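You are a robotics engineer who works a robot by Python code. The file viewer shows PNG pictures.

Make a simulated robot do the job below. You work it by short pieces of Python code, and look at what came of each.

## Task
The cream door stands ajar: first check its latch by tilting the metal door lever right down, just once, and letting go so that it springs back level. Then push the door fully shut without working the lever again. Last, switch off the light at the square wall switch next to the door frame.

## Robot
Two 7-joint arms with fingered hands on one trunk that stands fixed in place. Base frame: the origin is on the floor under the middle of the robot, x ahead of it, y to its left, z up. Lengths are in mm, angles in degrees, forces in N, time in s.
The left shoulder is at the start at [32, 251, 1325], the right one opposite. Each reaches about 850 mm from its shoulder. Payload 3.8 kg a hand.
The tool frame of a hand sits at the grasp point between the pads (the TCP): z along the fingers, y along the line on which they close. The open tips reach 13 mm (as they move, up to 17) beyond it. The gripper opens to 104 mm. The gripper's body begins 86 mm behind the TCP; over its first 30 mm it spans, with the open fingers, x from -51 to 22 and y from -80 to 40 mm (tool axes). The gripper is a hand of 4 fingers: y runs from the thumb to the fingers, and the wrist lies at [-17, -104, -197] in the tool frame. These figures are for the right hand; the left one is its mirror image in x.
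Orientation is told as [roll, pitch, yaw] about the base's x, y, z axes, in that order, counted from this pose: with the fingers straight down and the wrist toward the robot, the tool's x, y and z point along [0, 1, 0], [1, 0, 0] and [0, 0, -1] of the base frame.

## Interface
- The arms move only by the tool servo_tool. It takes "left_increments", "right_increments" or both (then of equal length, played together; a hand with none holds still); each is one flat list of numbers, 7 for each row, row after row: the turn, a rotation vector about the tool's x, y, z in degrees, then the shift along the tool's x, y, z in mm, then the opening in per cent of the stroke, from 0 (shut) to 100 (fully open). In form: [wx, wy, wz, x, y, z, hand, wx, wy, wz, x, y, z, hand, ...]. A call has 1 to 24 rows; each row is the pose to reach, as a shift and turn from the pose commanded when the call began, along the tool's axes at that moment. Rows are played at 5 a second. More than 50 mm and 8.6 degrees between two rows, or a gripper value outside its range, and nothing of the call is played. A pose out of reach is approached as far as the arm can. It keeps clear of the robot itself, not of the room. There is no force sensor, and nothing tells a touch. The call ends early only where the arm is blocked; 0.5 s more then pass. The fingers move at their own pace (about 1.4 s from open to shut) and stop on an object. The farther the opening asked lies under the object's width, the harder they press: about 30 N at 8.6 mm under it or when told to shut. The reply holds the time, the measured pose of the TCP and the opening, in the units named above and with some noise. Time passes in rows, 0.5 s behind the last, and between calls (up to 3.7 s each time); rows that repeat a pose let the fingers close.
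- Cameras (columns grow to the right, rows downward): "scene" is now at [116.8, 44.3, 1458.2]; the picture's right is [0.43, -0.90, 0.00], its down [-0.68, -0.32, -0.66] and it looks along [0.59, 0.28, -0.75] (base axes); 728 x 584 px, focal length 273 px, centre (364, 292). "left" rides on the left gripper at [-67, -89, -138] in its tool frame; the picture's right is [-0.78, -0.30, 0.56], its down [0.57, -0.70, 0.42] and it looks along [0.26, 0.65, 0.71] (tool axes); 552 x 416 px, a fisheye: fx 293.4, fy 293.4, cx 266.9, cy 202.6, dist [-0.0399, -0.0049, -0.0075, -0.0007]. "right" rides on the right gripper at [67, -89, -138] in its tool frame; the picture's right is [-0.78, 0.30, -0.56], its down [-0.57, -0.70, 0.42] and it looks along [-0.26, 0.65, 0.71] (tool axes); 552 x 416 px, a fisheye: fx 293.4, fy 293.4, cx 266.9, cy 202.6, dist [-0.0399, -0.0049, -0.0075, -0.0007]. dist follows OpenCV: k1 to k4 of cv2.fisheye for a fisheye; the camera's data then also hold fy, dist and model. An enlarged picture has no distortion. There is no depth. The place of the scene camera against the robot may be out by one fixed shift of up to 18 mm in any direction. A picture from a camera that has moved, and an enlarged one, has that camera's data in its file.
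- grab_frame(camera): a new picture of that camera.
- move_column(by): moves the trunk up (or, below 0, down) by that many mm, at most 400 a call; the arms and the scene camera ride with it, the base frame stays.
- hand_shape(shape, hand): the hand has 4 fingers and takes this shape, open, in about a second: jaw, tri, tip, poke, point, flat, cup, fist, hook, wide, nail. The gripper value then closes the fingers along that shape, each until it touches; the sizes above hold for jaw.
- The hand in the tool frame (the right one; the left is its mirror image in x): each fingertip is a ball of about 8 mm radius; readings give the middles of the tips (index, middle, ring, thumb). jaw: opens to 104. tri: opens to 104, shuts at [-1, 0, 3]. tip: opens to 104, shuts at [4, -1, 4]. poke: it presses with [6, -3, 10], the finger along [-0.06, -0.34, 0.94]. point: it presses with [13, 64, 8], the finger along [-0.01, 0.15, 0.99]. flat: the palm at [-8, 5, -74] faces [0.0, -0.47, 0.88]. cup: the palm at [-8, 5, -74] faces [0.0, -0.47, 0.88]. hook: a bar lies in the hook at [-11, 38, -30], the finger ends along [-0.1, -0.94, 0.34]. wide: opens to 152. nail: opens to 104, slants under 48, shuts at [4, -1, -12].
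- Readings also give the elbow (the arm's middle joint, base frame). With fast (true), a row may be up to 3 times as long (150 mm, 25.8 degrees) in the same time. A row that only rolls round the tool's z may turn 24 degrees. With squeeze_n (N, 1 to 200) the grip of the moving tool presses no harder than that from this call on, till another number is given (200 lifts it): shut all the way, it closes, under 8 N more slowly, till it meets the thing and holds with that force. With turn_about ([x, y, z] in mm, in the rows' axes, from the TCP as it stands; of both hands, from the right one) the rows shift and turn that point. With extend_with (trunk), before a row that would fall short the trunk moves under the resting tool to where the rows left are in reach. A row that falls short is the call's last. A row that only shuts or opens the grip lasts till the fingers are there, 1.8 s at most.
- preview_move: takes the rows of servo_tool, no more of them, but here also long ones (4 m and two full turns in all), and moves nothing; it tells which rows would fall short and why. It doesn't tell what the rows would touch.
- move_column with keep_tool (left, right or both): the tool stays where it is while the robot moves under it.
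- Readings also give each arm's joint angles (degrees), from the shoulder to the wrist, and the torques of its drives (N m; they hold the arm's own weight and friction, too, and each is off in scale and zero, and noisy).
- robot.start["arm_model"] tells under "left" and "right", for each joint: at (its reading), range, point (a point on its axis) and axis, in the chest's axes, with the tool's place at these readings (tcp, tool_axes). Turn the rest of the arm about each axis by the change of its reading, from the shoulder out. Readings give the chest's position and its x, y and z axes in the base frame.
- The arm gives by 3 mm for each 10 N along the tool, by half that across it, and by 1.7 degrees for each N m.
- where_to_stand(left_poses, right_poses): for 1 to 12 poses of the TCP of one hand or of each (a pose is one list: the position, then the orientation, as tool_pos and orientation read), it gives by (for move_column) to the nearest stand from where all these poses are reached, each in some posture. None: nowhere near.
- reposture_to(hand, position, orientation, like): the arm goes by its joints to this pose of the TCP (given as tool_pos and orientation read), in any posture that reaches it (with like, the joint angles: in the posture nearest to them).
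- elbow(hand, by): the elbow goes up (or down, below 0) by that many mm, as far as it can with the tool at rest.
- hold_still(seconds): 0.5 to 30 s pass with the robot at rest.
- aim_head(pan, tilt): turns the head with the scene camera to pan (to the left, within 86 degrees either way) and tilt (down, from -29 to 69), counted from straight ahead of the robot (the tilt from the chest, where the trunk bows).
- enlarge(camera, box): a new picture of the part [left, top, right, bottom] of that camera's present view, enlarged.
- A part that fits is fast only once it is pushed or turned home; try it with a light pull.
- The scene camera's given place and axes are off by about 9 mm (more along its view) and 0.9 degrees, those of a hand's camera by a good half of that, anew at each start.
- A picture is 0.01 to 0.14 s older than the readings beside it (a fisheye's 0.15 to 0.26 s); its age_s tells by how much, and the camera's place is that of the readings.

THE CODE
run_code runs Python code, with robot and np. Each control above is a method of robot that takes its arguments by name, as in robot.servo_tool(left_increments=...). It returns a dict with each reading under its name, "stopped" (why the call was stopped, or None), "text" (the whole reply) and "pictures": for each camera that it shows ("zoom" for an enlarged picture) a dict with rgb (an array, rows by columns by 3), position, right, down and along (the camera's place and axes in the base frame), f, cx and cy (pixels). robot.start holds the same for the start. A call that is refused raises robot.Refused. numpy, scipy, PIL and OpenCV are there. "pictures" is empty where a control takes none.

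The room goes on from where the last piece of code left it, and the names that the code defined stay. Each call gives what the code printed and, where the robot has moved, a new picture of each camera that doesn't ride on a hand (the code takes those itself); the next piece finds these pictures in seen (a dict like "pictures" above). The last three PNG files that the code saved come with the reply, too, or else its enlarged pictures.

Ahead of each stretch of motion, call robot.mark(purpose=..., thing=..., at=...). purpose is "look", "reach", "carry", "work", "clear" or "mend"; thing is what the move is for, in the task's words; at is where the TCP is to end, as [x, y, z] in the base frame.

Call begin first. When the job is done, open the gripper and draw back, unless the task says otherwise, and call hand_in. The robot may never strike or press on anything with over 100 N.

Request:
begin()

```text
The code runs in /workdir/runs/start0.
clock: 0.0
left_tool_pos: [244.7, 272.6, 1386.1]
left_orientation: [-0.1, 0.0, 0.1]
left_finger_gap: 103.7
left_shape: jaw
left_fingertips: [[-12.9, 59.1, 2.1], [10.5, 60.1, 3.7], [35.9, 59.9, 0.6], [0.1, -60.3, 0.9]]
left_joint angles: [22.1, 116.3, 41.7, 136.9, 123.5, -86.2, 59.2]
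left_joint torques: [2.69, 6.15, 3.22, -4.66, -0.52, 0.55, -0.03]
left_elbow: [-3.5, 532.6, 1483.2]
right_tool_pos: [425.2, 69.1, 1277.5]
right_orientation: [-0.2, 0.1, 0.1]
right_finger_gap: 103.6
right_shape: jaw
right_fingertips: [[11.5, 59.0, 2.3], [-10.3, 60.4, 4.4], [-34.8, 59.4, -0.3], [-0.7, -60.4, 1.3]]
right_joint angles: [116.6, 4.7, -87.1, 100.2, -101.6, 93.9, -85.2]
right_joint torques: [14.89, 5.04, 6.66, -1.57, -0.76, 0.02, 0.04]
right_elbow: [325.1, -248.1, 1461.9]
trunk travel left (down, up): [-475.0, 281.0]
chest position: [13.3, 2.4, 1324.7]
chest axes: [[0.9995, 0.0003, -0.0328], [-0.0004, 1.0, -0.0013], [0.0328, 0.0013, 0.9995]]
head pan, tilt: [25.5, 48.7]
at 0 s; pictures: scene
```

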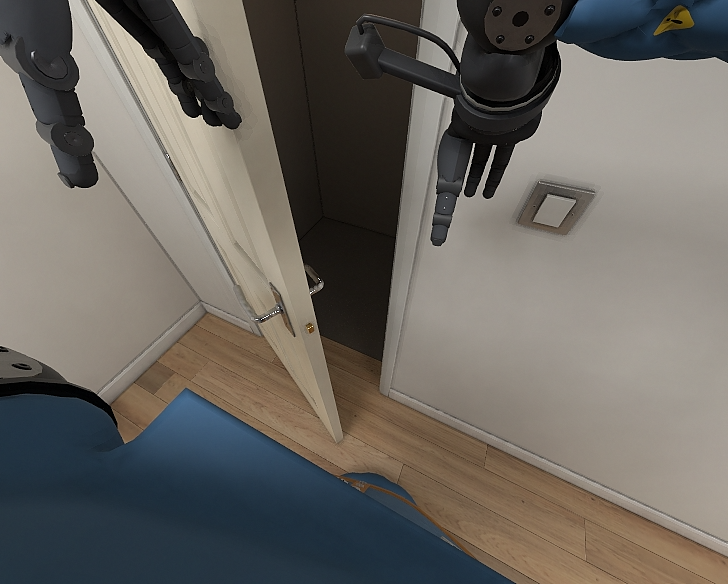

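```python
import json
print(robot.start.keys())
print(json.dumps(robot.start['arm_model'],default=lambda o:o.tolist() if hasattr(o,'tolist') else str(o)))
p=robot.start['pictures']['scene']
print({k:v for k,v in p.items() if k!='rgb'})
from PIL import Image
L=robot.grab_frame(camera='left'); R=robot.grab_frame(camera='right')
print(L['text'])
for n,r in (('left',L),('right',R)):
    q=r['pictures'][n]
    print({k:v for k,v in q.items() if k!='rgb'})
    Image.fromarray(q['rgb']).resize((1104,832),Image.LANCZOS).save(n+'0.png')
Image.fromarray(p['rgb']).resize((1456,1168),Image.LANCZOS).save('scene0.png')
```

```text
dict_keys(['stopped', 'text', 'clock', 'left_tool_pos', 'left_orientation', 'left_finger_gap', 'left_shape', 'left_fingertips', 'left_joint angles', 'left_joint torques', 'left_elbow', 'right_tool_pos', 'right_orientation', 'right_finger_gap', 'right_shape', 'right_fingertips', 'right_joint angles', 'right_joint torques', 'right_elbow', 'trunk travel left (down, up)', 'chest position', 'chest axes', 'head pan, tilt', 'pictures', 'arm_model'])
{"left": {"at": [22.14, 116.33, 41.7, 136.92, 123.47, -86.17, 59.23], "range": [[-66.0, 170.0], [-23.0, 147.0], [-147.0, 147.0], [2.0, 144.0], [-164.0, 164.0], [-115.0, 115.0], [-172.0, 172.0]], "point": [[17.3, 179.9, 1.0], [17.3, 249.0, 1.1], [1.0, 335.6, 40.9], [-23.1, 529.0, 158.5], [25.5, 459.1, 210.5], [114.6, 285.8, 264.9], [149.2, 285.8, 222.2]], "axis": [[0.0, -1.0, -0.0013], [0.9255, -0.0004, 0.3788], [0.1681, -0.8957, -0.4117], [0.8691, 0.3317, -0.3669], [-0.4405, 0.8565, -0.2691], [-0.667, -0.5128, -0.5405], [-0.629, -0.0011, 0.7774]], "slides": [false, false, false, false, false, false, false], "tcp": [225.8, 269.2, 72.1], "tool_axes": [[-0.0019, 1.0, -0.0001], [0.9994, 0.0019, 0.0345], [0.0345, 0.0, -0.9994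]]}, "right": {"at": [116.62, 4.71, -87.14, 100.19, -101.59, 93.88, -85.24], "range": [[-66.0, 170.0], [-23.0, 147.0], [-147.0, 147.0], [2.0, 144.0], [-164.0, 164.0], [-115.0, 115.0], [-172.0, 172.0]], "point": [[17.3, -183.3, 0.5], [17.3, -252.3, 0.5], [103.4, -260.3, 43.8], [305.8, -249.6, 147.4], [321.7, -152.1, 161.1], [300.0, 49.1, 161.6], [334.5, 49.2, 118.7]], "axis": [[0.0, -1.0, -0.0013], [0.4499, 0.0012, -0.8931], [0.8901, -0.0827, 0.4483], [-0.453, -0.0509, 0.8901], [-0.1074, 0.9942, 0.0022], [-0.776, -0.0825, -0.6254], [0.6274, 0.0015, -0.7787]], "slides": [false, false, false, false, false, false, false], "tcp": [410.7, 66.3, -31.5], "tool_axes": [[-0.0006, 1.0, 0.0015], [0.9995, 0.0005, 0.0324], [0.0324, 0.0015, -0.9995]]}}
{'position': array([ 116.8,   44.3, 1458.2]), 'right': array([ 4.303e-01, -9.027e-01,  3.000e-04]), 'down': array([-0.6796, -0.3242, -0.658 ]), 'along': array([ 0.5941,  0.2829, -0.753 ]), 'f': 273.0, 'cx': 364.0, 'cy': 292.0, 'age_s': 0.063}
taken
{'position': array([ 154.3,  205.7, 1524.5]), 'right': array([-0.2944, -0.7766, -0.5569]), 'down': array([-0.7029,  0.5707, -0.4245]), 'along': array([ 0.6475,  0.2666, -0.7139]), 'f': 293.4, 'cx': 266.9, 'cy': 202.6, 'fy': 293.4, 'dist': array([-0.0399, -0.0049, -0.0075, -0.0007]), 'model': 'fisheye', 'age_s': 0.19}
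{'position': array([ 338.1,  137.7, 1415.3]), 'right': array([ 0.2978, -0.7761,  0.5558]), 'down': array([-0.7021, -0.5725, -0.4233]), 'along': array([ 0.6468, -0.2642, -0.7154]), 'f': 293.4, 'cx': 266.9, 'cy': 202.6, 'fy': 293.4, 'dist': array([-0.0399, -0.0049, -0.0075, -0.0007]), 'model': 'fisheye', 'age_s': 0.223}
at 0 s; pictures: left0.png, right0.png, scene0.png
```

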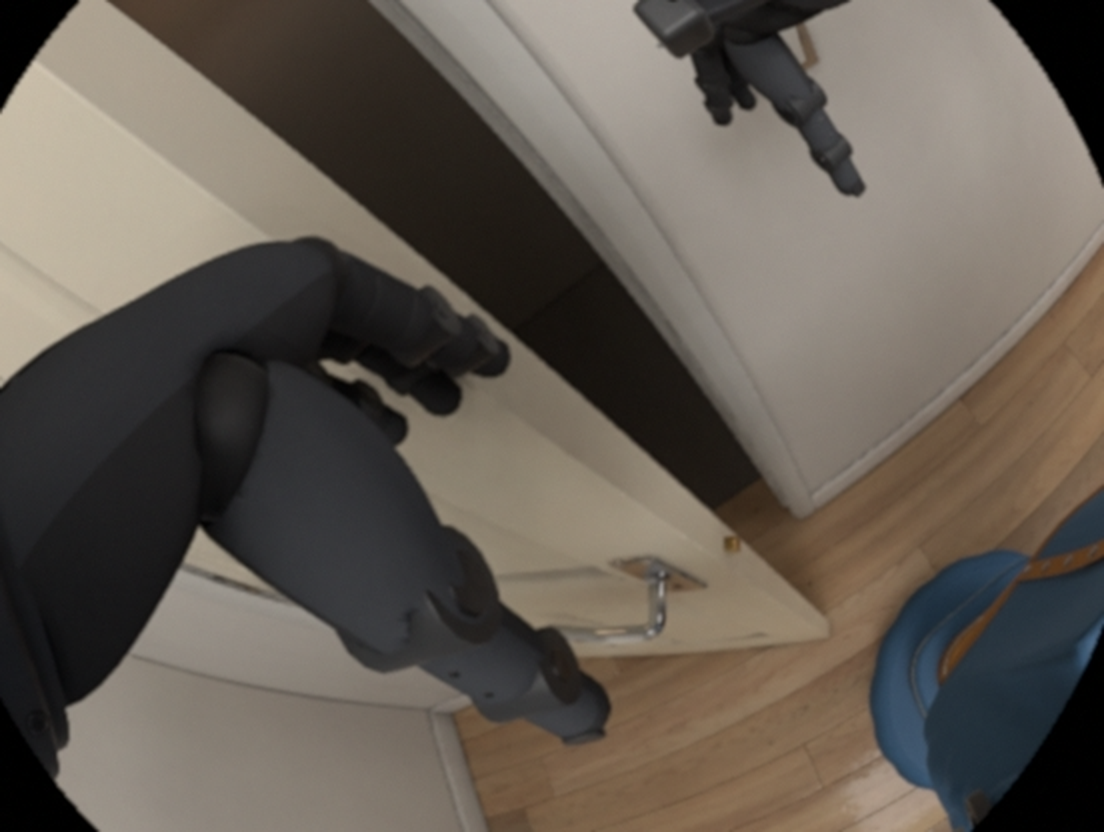

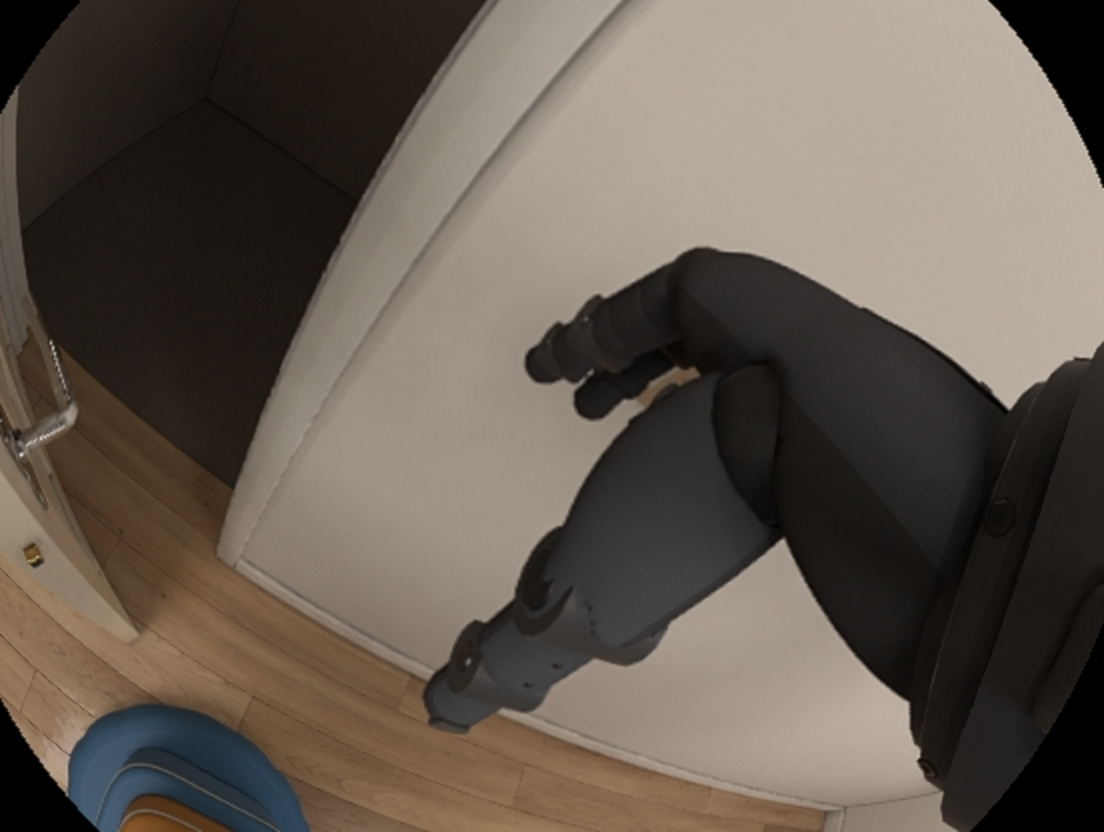

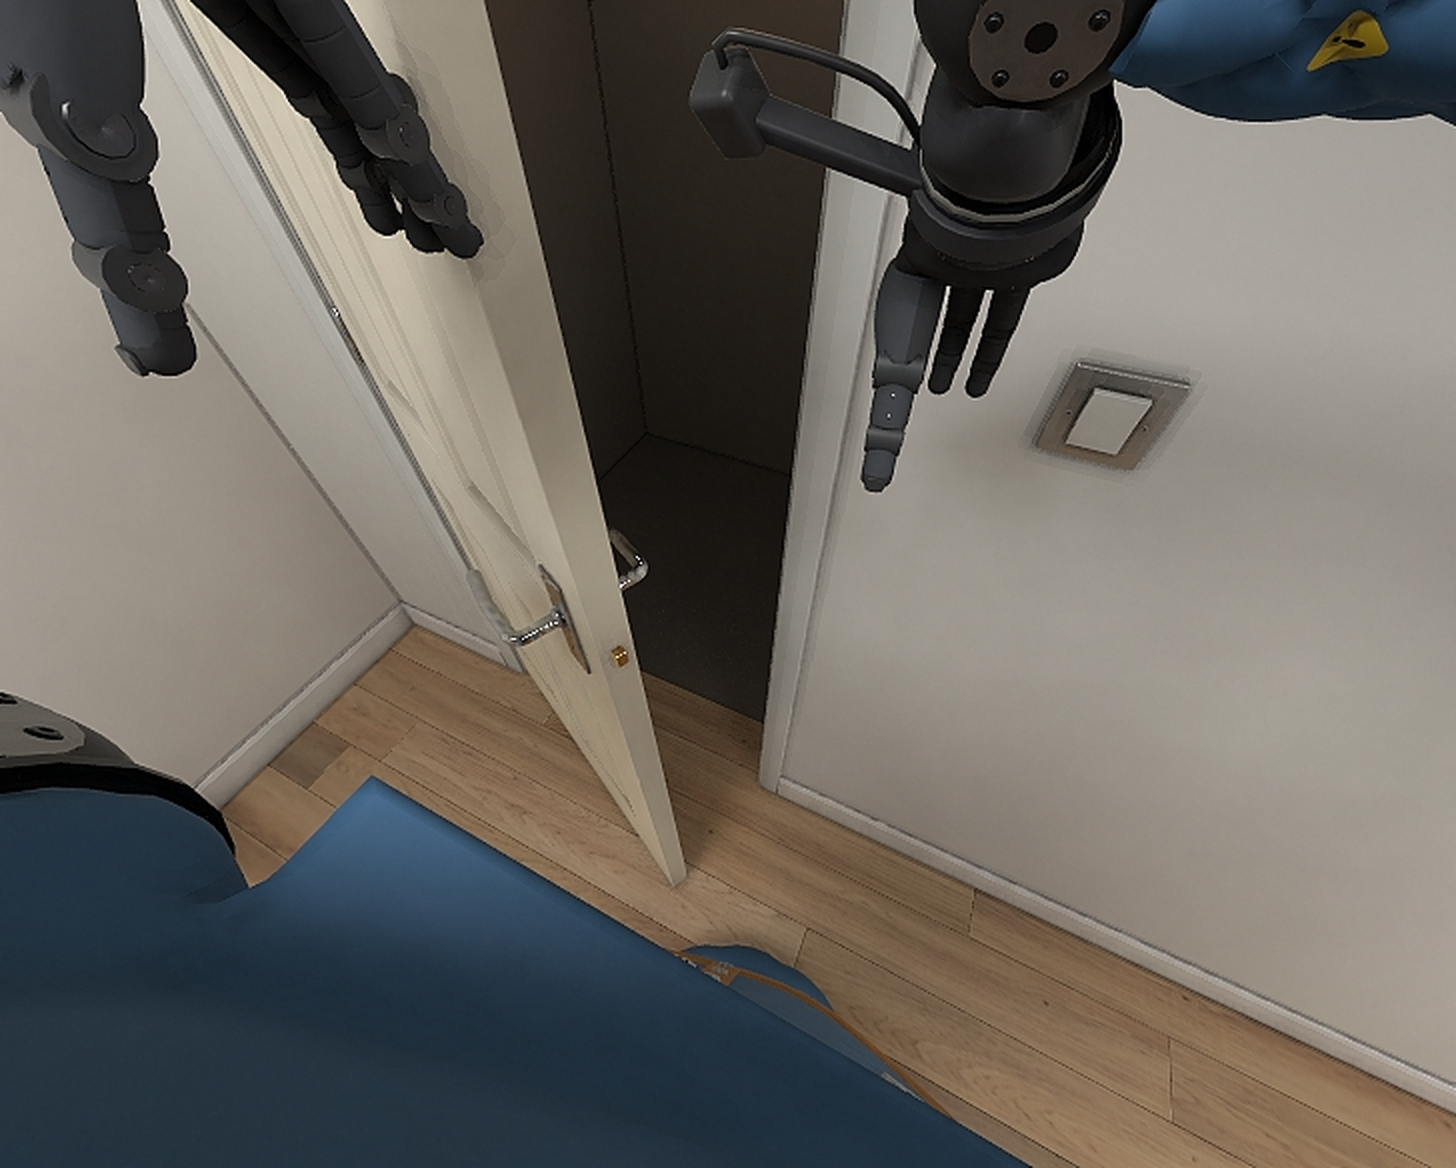

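```python
S0=p; L0=L['pictures']['left']; R0=R['pictures']['right']
def zoom(cam,box,name):
    r=robot.enlarge(camera=cam,box=box)
    q=r['pictures']['zoom']
    print(name,q['rgb'].shape,{k:v for k,v in q.items() if k!='rgb'})
    Image.fromarray(q['rgb']).save(name+'.png')
    return q
Z1=zoom('scene',[220,250,340,350],'z1')
Z2=zoom('left',[260,250,380,340],'z2')
Z3=zoom('scene',[500,160,620,256],'z3')
```

```text
z1 (584, 728, 3) {'position': array([ 116.8,   44.3, 1458.2]), 'right': array([ 4.303e-01, -9.027e-01,  3.000e-04]), 'down': array([-0.6796, -0.3242, -0.658 ]), 'along': array([ 0.5941,  0.2829, -0.753 ]), 'f': 1594.1, 'cx': 854.6, 'cy': 245.3, 'age_s': 0.063}
z2 (552, 552, 3) {'position': array([ 154.3,  205.7, 1524.5]), 'right': array([-0.2944, -0.7766, -0.5569]), 'down': array([-0.7029,  0.5707, -0.4245]), 'along': array([ 0.6475,  0.2666, -0.7139]), 'f': 1159.7, 'cx': 29.6, 'cy': -136.2, 'age_s': 0.19}
z3 (584, 728, 3) {'position': array([ 116.8,   44.3, 1458.2]), 'right': array([ 4.303e-01, -9.027e-01,  3.000e-04]), 'down': array([-0.6796, -0.3242, -0.658 ]), 'along': array([ 0.5941,  0.2829, -0.753 ]), 'f': 1656.0, 'cx': -825.1, 'cy': 801.6, 'age_s': 0.063}
at 0 s; pictures: z1.png, z2.png, z3.png
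```

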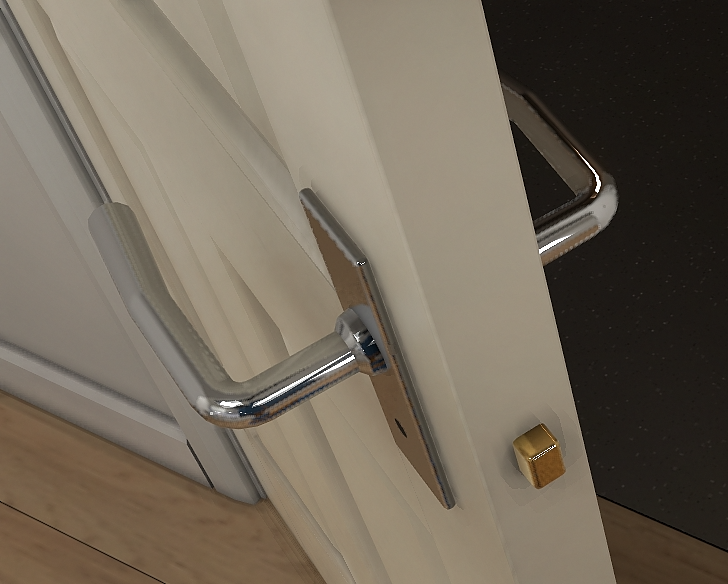

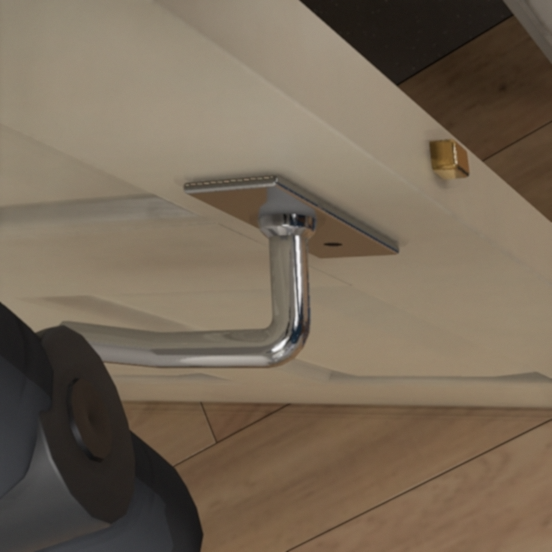

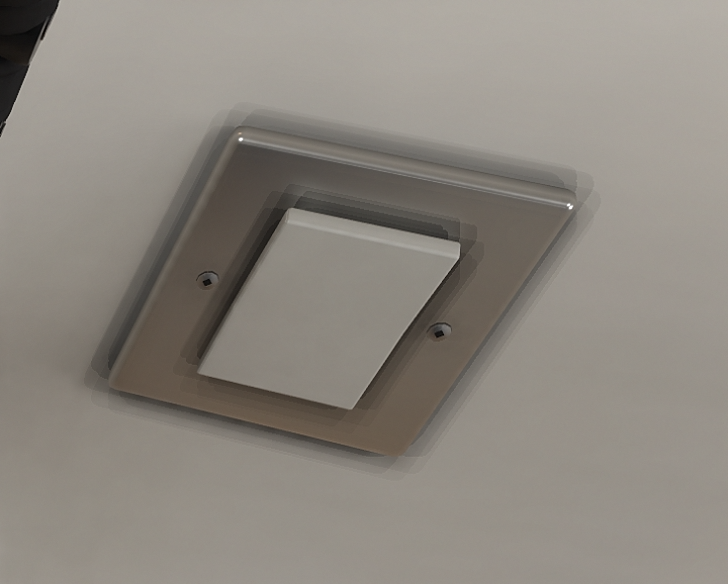

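```python
import cv2
from scipy.spatial.transform import Rotation as Rot
np.set_printoptions(precision=1,suppress=True)
def ray(c,u,v):
    if c.get('model')=='fisheye':
        K=np.array([[c['f'],0,c['cx']],[0,c['fy'],c['cy']],[0,0,1]])
        x,y=cv2.fisheye.undistortPoints(np.array([[[u,v]]],float),K,np.array(c['dist'],float))[0,0]
    else:
        x=(u-c['cx'])/c['f']; y=(v-c['cy'])/c['f']
    d=x*np.array(c['right'])+y*np.array(c['down'])+np.array(c['along'])
    return np.array(c['position'],float),d/np.linalg.norm(d)
def proj(c,P):
    d=np.array(P,float)-c['position']
    x,y,z=d@c['right'],d@c['down'],d@c['along']
    if c.get('model')=='fisheye':
        r=np.hypot(x,y);th=np.arctan2(r,z);k=c['dist']
        td=th*(1+k[0]*th**2+k[1]*th**4+k[2]*th**6+k[3]*th**8)
        return np.array([c['cx']+c['f']*td*x/r,c['cy']+c['fy']*td*y/r])
    return np.array([c['cx']+c['f']*x/z,c['cy']+c['f']*y/z])
def tri(*rs):
    A=np.zeros((3,3));b=np.zeros(3)
    for o,d in rs:
        M=np.eye(3)-np.outer(d,d);A+=M;b+=M@o
    P=np.linalg.solve(A,b)
    return P,np.array([np.linalg.norm(np.cross(P-o,d)) for o,d in rs])
def onz(r,z): o,d=r; return o+d*(z-o[2])/d[2]
def onplane(r,p0,n): o,d=r; return o+d*((np.array(p0)-o)@n)/(d@n)
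print('latch',tri(ray(Z1,541,457),ray(Z2,450,159),ray(R0,33/2,554/2)))
print('latch SL',tri(ray(Z1,541,457),ray(Z2,450,159)))
print('plate top near',tri(ray(Z1,362,263),ray(Z2,276,179)))
print('plate top far',tri(ray(Z1,303,191),ray(Z2,186,186)))
print('plate bot near',tri(ray(Z1,450,507),ray(Z2,398,249)))
print('elbow',tri(ray(Z1,222,407),ray(Z2,284,345)))
print('neck base',tri(ray(Z1,355,345),ray(Z2,288,228)))
print('door bottom corner',onz(ray(S0,675/2,887/2),0),onz(ray(S0,686/2,877/2),0), onz(ray(L0,828/2,636/2),0),onz(ray(R0,133/2,641/2),0))
print('frame bottom',onz(ray(S0,760/2,785/2),0),onz(ray(S0,777/2,793/2),0),onz(ray(L0,800/2,518/2),0),onz(ray(R0,218/2,555/2),0),onz(ray(R0,233/2,567/2),0))
print('skirt',[onz(ray(S0,u/2,v/2),0) for u,v in [(785,798),(1000,903),(1400,1098),(412,625),(505,665),(522,673)]])
Z4=zoom('right',[0,150,130,330],'z4')
Z5=zoom('scene',[150,250,450,480],'z5')
Z6=zoom('scene',[60,0,330,260],'z6')
```

```text
latch (array([ 337.9,  269.2, 1009.4]), array([3.4, 2.6, 1.1]))
latch SL (array([ 341.5,  271.4, 1002.2]), array([2.6, 2.6]))
plate top near (array([ 344.2,  327.4, 1073. ]), array([2.2, 2.2]))
plate top far (array([ 362.3,  365.1, 1071.8]), array([2., 2.]))
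plate bot near (array([341.2, 324.8, 933.1]), array([3.2, 3.2]))
elbow (array([ 303.3,  371.2, 1018.5]), array([3.5, 3.5]))
neck base (array([ 345.3,  347.4, 1017.6]), array([2.6, 2.6]))
door bottom corner [345.3 292.9   0. ] [375.6 279.4   0. ] [328.8 291.7   0. ] [331.  273.8   0. ]
frame bottom [657.7 206.4  -0. ] [657.5 157.2   0. ] [648.8 204.3   0. ] [638.9 198.6   0. ] [635.7 152.5   0. ]
skirt [array([654.4, 133.2,   0. ]), array([ 644.3, -412.4,    0. ]), array([  631.1, -1160.2,     0. ]), array([ 651. , 1463.3,    0. ]), array([ 661.1, 1078.7,    0. ]), array([ 660.8, 1011.4,    0. ])]
z4 (552, 552, 3) {'position': array([ 338.1,  137.7, 1415.3]), 'right': array([ 0.3, -0.8,  0.6]), 'down': array([-0.7, -0.6, -0.4]), 'along': array([ 0.6, -0.3, -0.7]), 'f': 470.0, 'cx': 792.8, 'cy': 153.6, 'age_s': 0.223}
z5 (584, 728, 3) {'position': array([ 116.8,   44.3, 1458.2]), 'right': array([ 0.4, -0.9,  0. ]), 'down': array([-0.7, -0.3, -0.7]), 'along': array([ 0.6,  0.3, -0.8]), 'f': 662.4, 'cx': 519.3, 'cy': 114.9, 'age_s': 0.063}
z6 (584, 728, 3) {'position': array([ 116.8,   44.3, 1458.2]), 'right': array([ 0.4, -0.9,  0. ]), 'down': array([-0.7, -0.3, -0.7]), 'along': array([ 0.6,  0.3, -0.8]), 'f': 613.1, 'cx': 743.6, 'cy': 655.9, 'age_s': 0.063}
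at 0 s; pictures: z4.png, z5.png, z6.png
```

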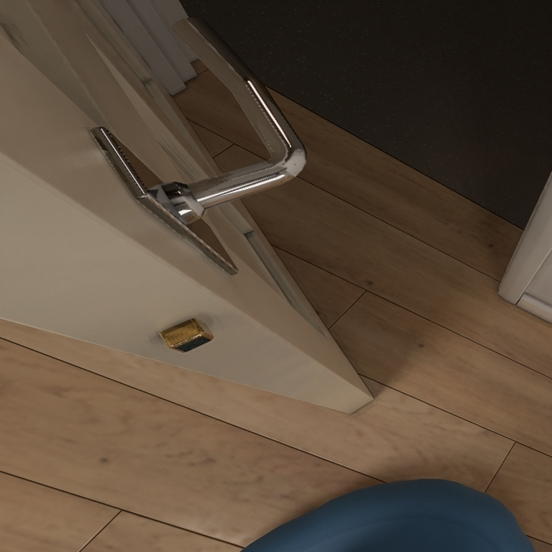

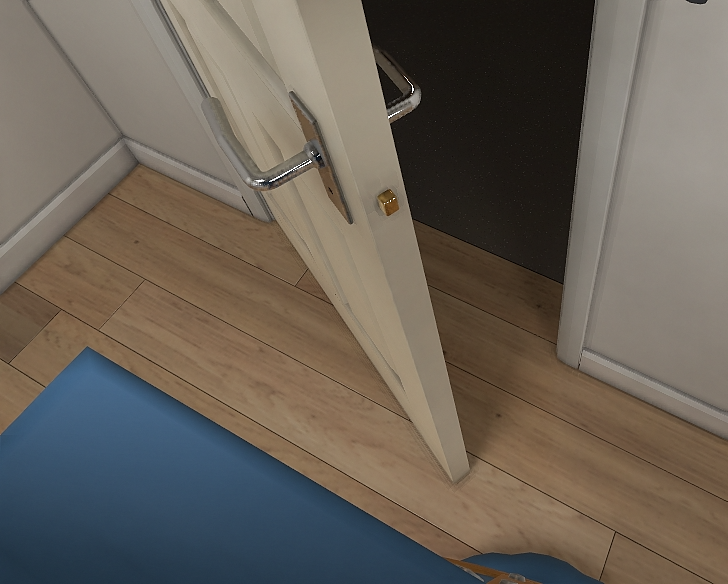

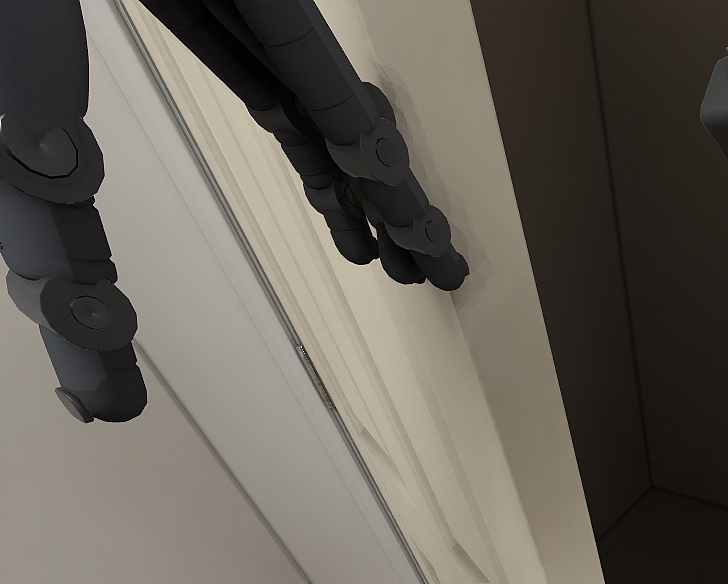

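```python
np.set_printoptions(precision=3,suppress=True)
Z7=zoom('scene',[310,370,430,490],'z7')
Z8=zoom('left',[350,220,490,400],'z8')
Z9=zoom('right',[40,240,160,380],'z9')
```

```text
z7 (584, 728, 3) {'position': array([ 116.8,   44.3, 1458.2]), 'right': array([ 0.43 , -0.903,  0.   ]), 'down': array([-0.68 , -0.324, -0.658]), 'along': array([ 0.594,  0.283, -0.753]), 'f': 1328.4, 'cx': 334.8, 'cy': -379.6, 'age_s': 0.063}
z8 (552, 552, 3) {'position': array([ 154.3,  205.7, 1524.5]), 'right': array([-0.294, -0.777, -0.557]), 'down': array([-0.703,  0.571, -0.424]), 'along': array([ 0.647,  0.267, -0.714]), 'f': 456.8, 'cx': -118.6, 'cy': -28.1, 'age_s': 0.19}
z9 (552, 552, 3) {'position': array([ 338.1,  137.7, 1415.3]), 'right': array([ 0.298, -0.776,  0.556]), 'down': array([-0.702, -0.573, -0.423]), 'along': array([ 0.647, -0.264, -0.715]), 'f': 569.3, 'cx': 771.5, 'cy': -64.4, 'age_s': 0.223}
at 0 s; pictures: z7.png, z8.png, z9.png
```

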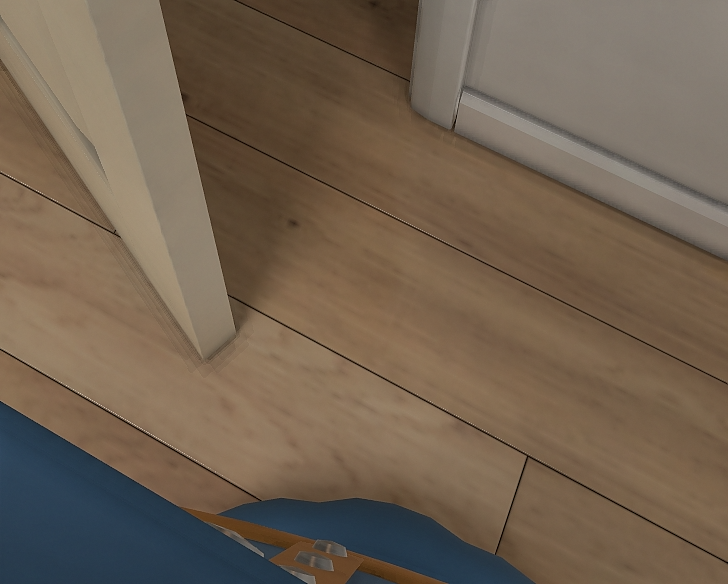

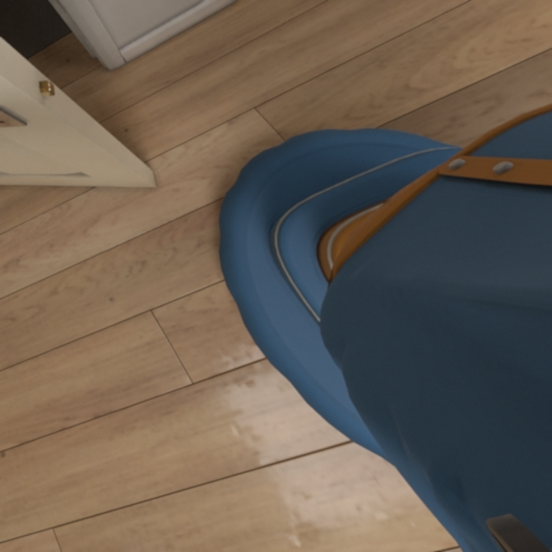

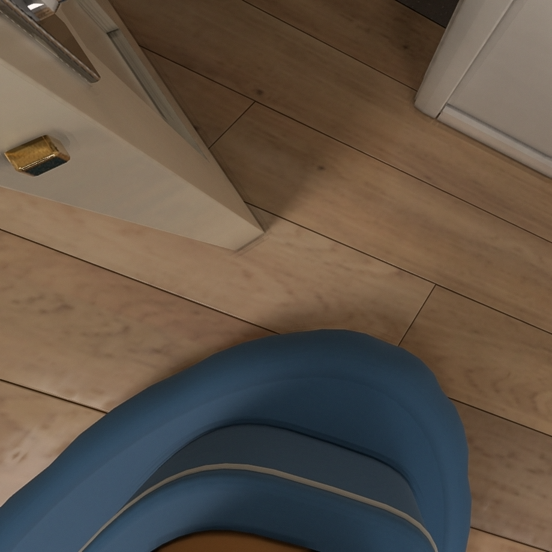

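```python
from scipy.optimize import least_squares
R_ZERO=np.array([[0,1,0],[1,0,0],[0,0,-1]],float).T
def ori2R(o): return Rot.from_euler('xyz',o,degrees=True).as_matrix()@R_ZERO
def R2ori(Rm): return Rot.from_matrix(Rm@R_ZERO.T).as_euler('xyz',degrees=True)
st=robot.start
def tips(r,h): return np.array(r[h+'_tool_pos'])+np.array(r[h+'_fingertips'])@ori2R(r[h+'_orientation']).T
TL=tips(st,'left');TR=tips(st,'right')
print([proj(S0,t)*2 for t in TL],[proj(S0,t)*2 for t in TR]); print([proj(L0,t)*2 for t in TL],[proj(L0,t)*2 for t in TR]);print([proj(R0,t)*2 for t in TR])
def corr(c,e):
    # e: shift (mm) and turn (deg) in the camera's own axes
    A=np.array([c['right'],c['down'],c['along']]).T
    A2=A@Rot.from_rotvec(e[3:],degrees=True).as_matrix()
    d=dict(c);d['position']=np.array(c['position'])+A@e[:3];d['right'],d['down'],d['along']=A2.T
    return d
h=lambda u,v:(u/2-0.25,v/2-0.25)
obs={ # name: [(camera id, picture, uv, sigma px)]
'T1':[(0,Z7,(528,456),1.5),(1,Z8,(256,108),1),(2,Z9,(435,285),1)],
'knot':[(0,Z7,(293,223),1.5),(2,Z9,(320,168),1)],
'skj':[(0,Z7,(453,131),2),(1,Z8,(125,63),1.5),(2,Z9,(437,119),1.5)],
'dbf':[(0,Z7,(204,360),2),(1,Z8,(156,187),1.5),(2,Z9,(236,251),1.5)],
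'dbb':[(0,Z7,(236,333),2),(1,Z8,(153,172),1.5),(2,Z9,(264,232),1.5)],
'T2':[(0,S0,h(975,889),1),(1,L0,h(960,401),1),(2,R0,h(412,678),1)],
'T4':[(0,S0,h(1169,1037),1),(2,R0,h(526,767),1)],
'latch':[(0,Z1,(540,456),4),(1,Z2,(450,159),3),(2,Z4,(187,335),2)],
'ptn':[(0,Z1,(362,263),2),(1,Z2,(276,180),2)],
'ptf':[(0,Z1,(302,192),2),(1,Z2,(186,187),2)],
'pbn':[(0,Z1,(450,507),2),(1,Z2,(397,250),2)],
'key':[(0,Z1,(401,428),1.5),(1,Z2,(333,244),1.5)],
'elb':[(0,Z1,(222,407),5),(1,Z2,(284,345),4)],
'elb2':[(0,Z1,(598,200),5),(2,Z4,(291,162),2)],
}
floor=['T1','knot','skj','T2','T4']
known=[(0,S0,h(463,240),TL[0],2.5),(0,S0,h(876,478),TR[3],2),(0,S0,h(979,385),TR[2],2),(0,S0,h(940,382),TR[1],2),(1,L0,h(850,182),TR[3],2),(1,L0,h(487,356),TL[0],2.5),(2,R0,h(546,362),TR[0],2.5)]
names=list(obs)
X0=np.array([tri(*[ray(c,*uv) for _,c,uv,_ in obs[n]])[0] for n in names])
def res(x):
    E=x[:18].reshape(3,6);X=dict(zip(names,x[18:].reshape(-1,3)));r=[]
    r+=list(E[0]/[9,9,12,.6,.6,.6])+list(E[1]/[3,3,4,.35,.35,.35])+list(E[2]/[3,3,4,.35,.35,.35])
    for n in names:
        for i,c,uv,s in obs[n]: r+=list((proj(corr(c,E[i]),X[n])-uv)/s)
    for i,c,uv,P,s in known: r+=list((proj(corr(c,E[i]),P)-uv)/s)
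    for n in floor: r.append(X[n][2]/1.5)
    r+=list((X['ptn']-X['pbn'])[:2]/0.7);r.append((X['ptn'][2]-X['ptf'][2])/.7);r.append((X['elb'][2]-X['elb2'][2])/2);r.append((X['dbf'][2]-X['dbb'][2])/1);r.append((X['dbf'][2]-8)/5)
    return np.array(r)
sol=least_squares(res,np.r_[np.zeros(18),X0.ravel()],loss='soft_l1')
E=sol.x[:18].reshape(3,6);X=dict(zip(names,sol.x[18:].reshape(-1,3)))
print(E,sol.cost);print(np.round(sol.fun,1))
for n in names: print(n,X[n].round(1))
```

```text
[array([454.73 , 229.096]), array([416.629, 225.211]), array([370.581, 209.436]), array([122.86 , 338.136])] [array([914.499, 373.98 ]), array([947.01 , 382.968]), array([987.615, 385.061]), array([887.443, 477.773])]
[array([512.208, 364.812]), array([466.406, 401.966]), array([413.515, 436.513]), array([598.442, 698.815])] [array([730.956, 125.076]), array([752.869, 111.396]), array([775.332,  90.983]), array([855.311, 192.53 ])]
[array([561.141, 375.728]), array([603.464, 409.951]), array([657.671, 442.915]), array([474.186, 713.579])]
[[  2.059  -0.33  -12.665  -0.735  -0.031  -0.073]
 [  6.273   2.35    6.457   0.017   0.28   -0.072]
 [  4.075   4.289  -0.013   0.079  -0.003   0.168]] 9.73736178714353
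[ 0.2 -0.  -1.1 -1.2 -0.1 -0.1  2.1  0.8  1.6  0.   0.8 -0.2  1.4  1.4
 -0.   0.2 -0.   0.5  0.3  0.1 -0.8  0.2  0.1  0.3 -0.5  0.1  0.5 -0.
 -0.  -0.4  1.4 -0.1 -0.4  0.   0.2  0.2  0.4  0.3 -0.2 -0.7  0.  -0.3
  0.2 -0.3 -0.2  0.3 -0.   0.4  0.1 -0.2 -0.2 -0.5  0.   0.1 -0.1 -0.2
 -0.2  0.  -0.  -0.1  0.1  0.1 -0.4  0.1  0.  -0.2  0.3 -0.1 -0.1  0.4
  0.1 -0.1  0.1 -0.1 -0.1  0.1 -0.  -0.2  0.2  0.1 -0.1  0.1  0.3 -0.1
 -0.1  0.   0.1 -0.2  0.6 -0.4 -0.3  0.1 -0.3  0.3 -0.2  0.7  0.9  0.3
  0.8  0.6  0.   0.  -0.   0.   0.   0.2 -0.2 -0.1  0.1  0.  -0. ]
T1 [381.6 -35.3   0. ]
knot [471.5 259.9   0. ]
skj [633.6 144.7  -0.1]
dbf [318.8 279.    7.8]
dbb [353.9 262.8   7.8]
T2 [ 627.7 -368.6    0. ]
T4 [ 522.  -776.8    0. ]
latch [ 335.1  266.6 1002.4]
ptn [ 335.2  319.9 1078.6]
ptf [ 351.8  356.  1078.6]
pbn [335.1 320.  930.7]
key [341.4 339.1 964.4]
elb [ 295.7  363.7 1022.4]
elb2 [ 431.8  298.8 1022.3]
at 0 s; pictures: none, as the robot has not moved
```

```python
cS=lambda c:corr(c,E[0]); cL=lambda c:corr(c,E[1]); cR=lambda c:corr(c,E[2])
ang=np.radians(25.0);U=np.array([np.sin(ang),np.cos(ang),0]);N=np.array([np.cos(ang),-np.sin(ang),0]);ZZ=np.array([0,0,1.])
C0=np.array([318.8,279,0])
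dc=lambda P:np.array([(P-C0)@U,(P-C0)@N,P[2]]).round(1)
for n in ['ptn','ptf','pbn','key','elb','elb2','latch']: print(n,dc(X[n]))
print('lever in S',[dc(onz(ray(cS(Z1),*uv),1022)) for uv in [(108,212),(130,262),(150,310),(185,365),(215,402),(260,400),(300,377),(345,352)]])
print('lever in L',[dc(onz(ray(cL(Z2),*uv),1022)) for uv in [(70,338),(110,345),(160,349),(220,349),(260,348),(291,310),(289,270),(288,240)]])
print('lever width L',dc(onz(ray(cL(Z2),200,331),1022)),dc(onz(ray(cL(Z2),200,367),1022)),dc(onz(ray(cL(Z2),271,280),1022)),dc(onz(ray(cL(Z2),309,280),1022)))
print('far lever in R',[dc(onz(ray(cR(Z4),*uv),1022)) for uv in [(187,24),(215,55),(245,88),(270,125),(291,158),(250,180),(200,196)]])
print('skirting foot',[onz(ray(cS(S0),*h(u,v)),0).round(0) for u,v in [(785,798),(1000,903),(1400,1098),(412,625),(505,665),(522,673)]])
print('door foot',[onz(ray(cS(Z5),u,v),8).round(0) for u,v in [(452,482),(400,405),(340,313),(300,255),(275,222)]],[onz(ray(cL(L0),*h(u,v)),8).round(0) for u,v in [(828,636),(700,650),(580,657)]])
print('hinge',onplane(ray(cS(Z6),302,348),C0-5*N,N), onplane(ray(cL(L0),*h(215,578)),C0-5*N,N), tri(ray(cS(Z6),302,348),ray(cL(L0),*h(212,577))))
for xw in (640,650):
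    print('switch',xw,[onplane(ray(cS(Z3),*uv),[xw-6,0,0],np.array([1,0,0])).round(1) for uv in [(238,135),(574,202),(108,388),(405,456),(207,281),(440,332)]])
Z10=zoom('left',[350,0,470,90],'z10')
Z11=zoom('right',[280,150,400,250],'z11')
Z12=zoom('left',[60,250,280,400],'z12')
```

```text
ptn [  44.    -2.4 1078.6]
ptf [  83.7   -2.7 1078.6]
pbn [ 44.1  -2.6 930.7]
key [ 64.   -5.  964.4]
elb [  67.   -56.8 1022.4]
elb2 [  65.7   94.  1022.3]
latch [  -4.4   20.  1002.4]
lever in S [array([ 177.3,  -51.3, 1022. ]), array([ 148.7,  -54.8, 1022. ]), array([ 122.9,  -58.4, 1022. ]), array([  92.2,  -59.1, 1022. ]), array([  71.2,  -57.8, 1022. ]), array([  62.2,  -45.6, 1022. ]), array([  62.4,  -30.7, 1022. ]), array([  62.2,  -13.7, 1022. ])]
lever in L [array([ 172.9,  -52.8, 1022. ]), array([ 151.2,  -56. , 1022. ]), array([ 125.5,  -57.9, 1022. ]), array([  96.3,  -58. , 1022. ]), array([  77.8,  -57.7, 1022. ]), array([  63.1,  -42.8, 1022. ]), array([  63.3,  -26.6, 1022. ]), array([  63.1,  -14.1, 1022. ])]
lever width L [ 105.7  -50.6 1022. ] [ 105.9  -65.2 1022. ] [  71.7  -30.4 1022. ] [  54.5  -31.  1022. ]
far lever in R [array([ 176.4,   89.4, 1022. ]), array([ 151. ,   92.3, 1022. ]), array([ 123.7,   95.5, 1022. ]), array([  94.3,   95.6, 1022. ]), array([  68.5,   95.2, 1022. ]), array([  62.4,   74.2, 1022. ]), array([  62.1,   53.6, 1022. ])]
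skirting foot [array([633., 122.,   0.]), array([ 625., -427.,   -0.]), array([  614., -1182.,     0.]), array([ 625., 1449.,    0.]), array([ 637., 1066.,    0.]), array([636., 999.,   0.])]
door foot [array([320., 285.,   8.]), array([399., 455.,   8.]), array([512., 688.,   8.]), array([593., 865.,   8.]), array([641., 980.,   8.])] [array([326., 283.,   8.]), array([473., 595.,   8.]), array([621., 927.,   8.])]
hinge [ 627.503  952.847 1103.522] [ 654.119 1009.925 1086.804] (array([ 715.176, 1108.239, 1041.5  ]), array([0.241, 0.241]))
switch 640 [array([ 634. ,  -38.1, 1238. ]), array([ 634. , -120. , 1238.1]), array([ 634. ,  -38. , 1154.2]), array([ 634. , -121.9, 1155.7]), array([ 634. ,  -49. , 1195.3]), array([ 634. , -110.5, 1195.6])]
switch 650 [array([ 644. ,  -39.6, 1233.6]), array([ 644. , -123.1, 1233.7]), array([ 644. ,  -39.5, 1148.2]), array([ 644. , -125. , 1149.7]), array([ 644. ,  -50.6, 1190.1]), array([ 644. , -113.4, 1190.4])]
z10 (552, 552, 3) {'position': array([ 154.3,  205.7, 1524.5]), 'right': array([-0.294, -0.777, -0.557]), 'down': array([-0.703,  0.571, -0.424]), 'along': array([ 0.647,  0.267, -0.714]), 'f': 617.6, 'cx': -192.0, 'cy': 776.7, 'age_s': 0.19}
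z11 (552, 552, 3) {'position': array([ 338.1,  137.7, 1415.3]), 'right': array([ 0.298, -0.776,  0.556]), 'down': array([-0.702, -0.573, -0.423]), 'along': array([ 0.647, -0.264, -0.715]), 'f': 1214.4, 'cx': -54.6, 'cy': 288.0, 'age_s': 0.223}
z12 (552, 552, 3) {'position': array([ 154.3,  205.7, 1524.5]), 'right': array([-0.294, -0.777, -0.557]), 'down': array([-0.703,  0.571, -0.424]), 'along': array([ 0.647,  0.267, -0.714]), 'f': 433.4, 'cx': 528.2, 'cy': -11.6, 'age_s': 0.19}
at 0 s; pictures: z10.png, z11.png, z12.png
```

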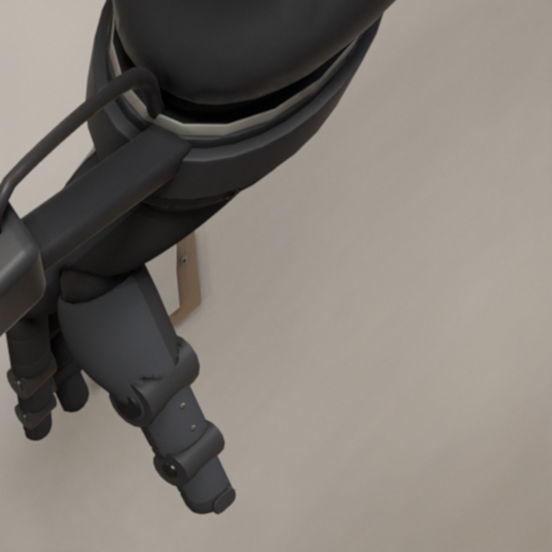

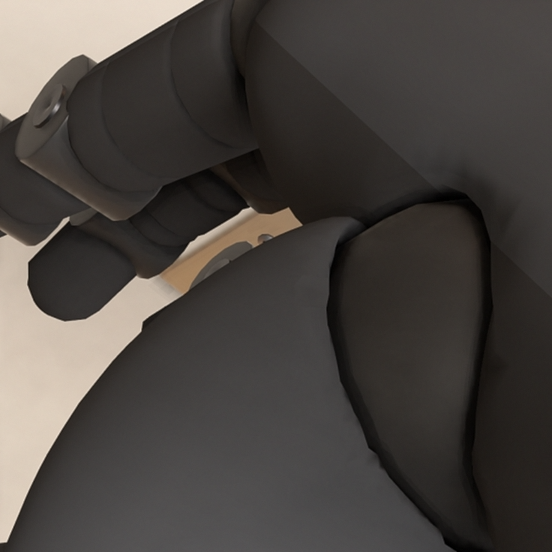

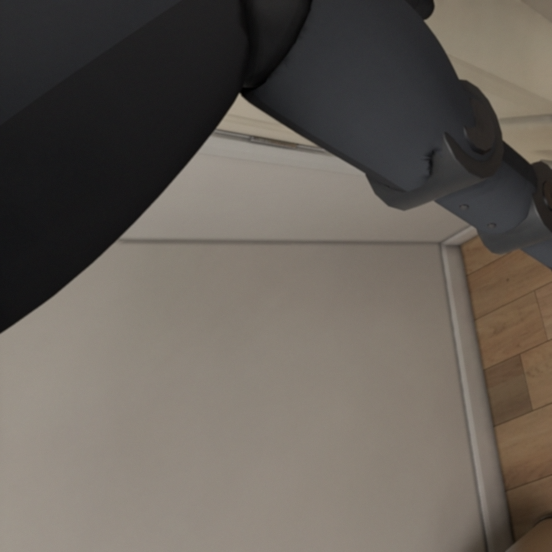

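```python
from scipy.spatial.transform import Slerp
from scipy.interpolate import CubicSpline, PchipInterpolator
AM=st['arm_model']
def fk(hand,q,r=st):
    m=AM[hand];T=np.eye(4);pts=[]
    for i in range(7):
        a=np.array(m['axis'][i]);a=a/np.linalg.norm(a);p0=np.array(m['point'][i])
        pts.append(T[:3,:3]@p0+T[:3,3])
        Rm=Rot.from_rotvec(a*(q[i]-m['at'][i]),degrees=True).as_matrix()
        Ti=np.eye(4);Ti[:3,:3]=Rm;Ti[:3,3]=p0-Rm@p0;T=T@Ti
    Cx=np.array(r['chest axes']).T;cp=np.array(r['chest position'])
    P=cp+Cx@(T[:3,:3]@np.array(m['tcp'])+T[:3,3]);Rm=Cx@T[:3,:3]@np.array(m['tool_axes']).T
    return P,Rot.from_matrix(Rm).as_matrix(),np.array([cp+Cx@x for x in pts])
def ik(hand,P,Rm,q0,r=st,w=0.02):
    rg=np.array(AM[hand]['range'])
    def f(q):
        p,R_,_=fk(hand,q,r)
        return np.r_[p-P,3*Rot.from_matrix(R_@Rm.T).as_rotvec(degrees=True),w*(q-q0)]
    s=least_squares(f,np.clip(q0,rg[:,0]+2.1,rg[:,1]-2.1),bounds=(rg[:,0]+2,rg[:,1]-2))
    return s.x,np.linalg.norm(s.fun[:6])
def rows_for(P0,R0_,poses):
    out=[]
    for P,Rm,g in poses:
        out+=list(Rot.from_matrix(R0_.T@Rm).as_rotvec(degrees=True))+list(R0_.T@(P-P0))+[g]
    return [float(x) for x in out]
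def steps(P0,R0_,poses):
    o=[]
    for P,Rm,g in poses:
        o.append((round(float(np.linalg.norm(P-P0)),1),round(float(np.degrees(Rot.from_matrix(R0_.T@Rm).magnitude())),1)));P0,R0_=P,Rm
    return o
D=lambda u,n,z:C0+u*U+n*N+z*ZZ
def Rgrip(tau):
    t=np.radians(tau);z=np.cos(t)*N-np.sin(t)*ZZ;y=np.sin(t)*N+np.cos(t)*ZZ
    return np.array([U,y,z]).T
PL0=np.array(st['left_tool_pos']);RL0=ori2R(st['left_orientation'])
print(dc(PL0),[dc(t) for t in TL])
def plan_reach(tau,n=22,end=None):
    Rg=Rgrip(tau)
    G=D(135,-57,1022)
    pre=G-60*Rg[:,2] if end is None else end
    way=np.array([PL0,D(25,-110,1378),D(110,-135,1310),D(150,-140,1180),pre])
    s=np.r_[0,np.cumsum(np.linalg.norm(np.diff(way,axis=0),axis=1))];s/=s[-1]
    cs=CubicSpline(s,way,bc_type='natural');sl=Slerp([0,1],Rot.from_matrix([RL0,Rg]))
    t=np.arange(1,n+1)/n;e=0.5*t+0.5*(3*t**2-2*t**3)
    return [(cs(x),sl(np.clip((x-0.08)/0.92,0,1)).as_matrix(),100) for x in e]
for tau in (20,35):
    ps=plan_reach(tau,18);q=np.array(st['left_joint angles'])
    print(steps(PL0,RL0,ps))
    for P,Rm,g in ps[1::2]:
        q,e=ik('left',P,Rm,q);pts=fk('left',q)[2];print(P.round(),q.round(),round(e,1),pts[3].round(),pts[5].round())
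    print(robot.preview_move(left_increments=rows_for(PL0,RL0,ps))['text'])
```

```text
[ -37.1  -64.5 1386.1] [array([ -23.7,   -5.5, 1384. ]), array([  -2.1,  -14.5, 1382.4]), array([  20.8,  -25.4, 1385.4]), array([ -62.6, -119.1, 1385.2])]
[(15.5, 0.0), (19.2, 0.0), (22.2, 3.2), (24.6, 4.3), (27.2, 4.7), (29.9, 5.1), (32.0, 5.3), (32.9, 5.5), (33.0, 5.6), (32.8, 5.6), (32.1, 5.5), (31.0, 5.3), (29.3, 5.1), (27.4, 4.7), (25.2, 4.3), (22.4, 3.8), (19.1, 3.2), (15.2, 2.6)]
[ 236.  306. 1385.] [ 26. 107.  40. 137. 120. -94.  56.] 0.0 [   4.  553. 1439.] [ 132.  323. 1582.]
[ 230.  352. 1377.] [ 74. 112. -10. 139. 119. -86.  40.] 0.0 [ -72.  552. 1389.] [ 103.  378. 1559.]
[ 234.  401. 1349.] [ 95. 127. -43. 140. 118. -69.  18.] 0.0 [-151.  519. 1336.] [  82.  440. 1507.]
[ 245.  442. 1300.] [108. 138. -69. 140. 115. -57.  -3.] 0.0 [-185.  487. 1272.] [  70.  496. 1428.]
[ 251.  467. 1240.] [112. 145. -90. 135. 123. -45. -32.] 8.3 [-202.  460. 1241.] [  69.  542. 1339.]
[ 256.  474. 1177.] [ 101.  145. -109.  128.  162.  -34.  -87.] 8.6 [-213.  459. 1275.] [  65.  564. 1237.]
[ 262.  468. 1121.] [ 116.  145. -125.  118.  162.  -44.  -99.] 17.3 [-192.  456. 1208.] [  76.  578. 1154.]
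[ 268.  458. 1075.] [ 126.  145. -136.  107.  162.  -54. -108.] 26.7 [-165.  453. 1164.] [  92.  586. 1087.]
[ 273.  449. 1043.] [ 134.  145. -143.   99.  162.  -63. -115.] 33.2 [-141.  451. 1136.] [ 105.  590. 1038.]
every row is in reach
left fingertips at the last pose, as now bent (base frame): [[288.0, 427.0, 1099.0], [299.0, 448.0, 1100.0], [306.0, 471.0, 1101.0], [255.0, 456.0, 988.0]]
[(15.1, 0.0), (18.8, 0.0), (21.7, 2.6), (23.9, 3.5), (26.4, 3.8), (29.0, 4.1), (31.2, 4.3), (32.3, 4.5), (32.4, 4.5), (32.1, 4.5), (31.4, 4.5), (30.1, 4.3), (28.4, 4.1), (26.6, 3.8), (24.5, 3.5), (21.9, 3.1), (18.7, 2.6), (14.9, 2.1)]
[ 236.  305. 1385.] [ 26. 108.  40. 137. 121. -94.  56.] 0.0 [   4.  553. 1440.] [ 132.  322. 1582.]
[ 230.  350. 1378.] [ 71. 108.  -6. 138. 118. -91.  42.] 0.0 [ -48.  560. 1386.] [ 108.  375. 1563.]
[ 234.  398. 1351.] [ 93. 124. -39. 139. 118. -74.  21.] 0.0 [-134.  530. 1346.] [  91.  435. 1519.]
[ 244.  439. 1304.] [104. 134. -63. 139. 115. -61.   1.] 0.0 [-173.  501. 1294.] [  82.  491. 1450.]
[ 250.  466. 1246.] [115. 142. -85. 136. 115. -54. -20.] 0.0 [-189.  471. 1234.] [  73.  531. 1365.]
[ 255.  474. 1186.] [  97.  145. -101.  132.  147.  -33.  -68.] 0.1 [-216.  460. 1298.] [  68.  554. 1278.]
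[ 263.  468. 1132.] [ 107.  145. -118.  126.  155.  -35.  -89.] 0.0 [-206.  458. 1246.] [  71.  560. 1197.]
[ 272.  456. 1088.] [ 115.  145. -130.  119.  161.  -40. -105.] 0.0 [-192.  455. 1206.] [  78.  558. 1131.]
[ 280.  446. 1056.] [ 122.  145. -138.  113.  162.  -45. -112.] 2.8 [-176.  452. 1177.] [  89.  557. 1086.]
every row is in reach
left fingertips at the last pose, as now bent (base frame): [[307.0, 419.0, 1105.0], [318.0, 439.0, 1106.0], [325.0, 462.0, 1108.0], [248.0, 459.0, 1009.0]]
at 0 s; pictures: scene
```

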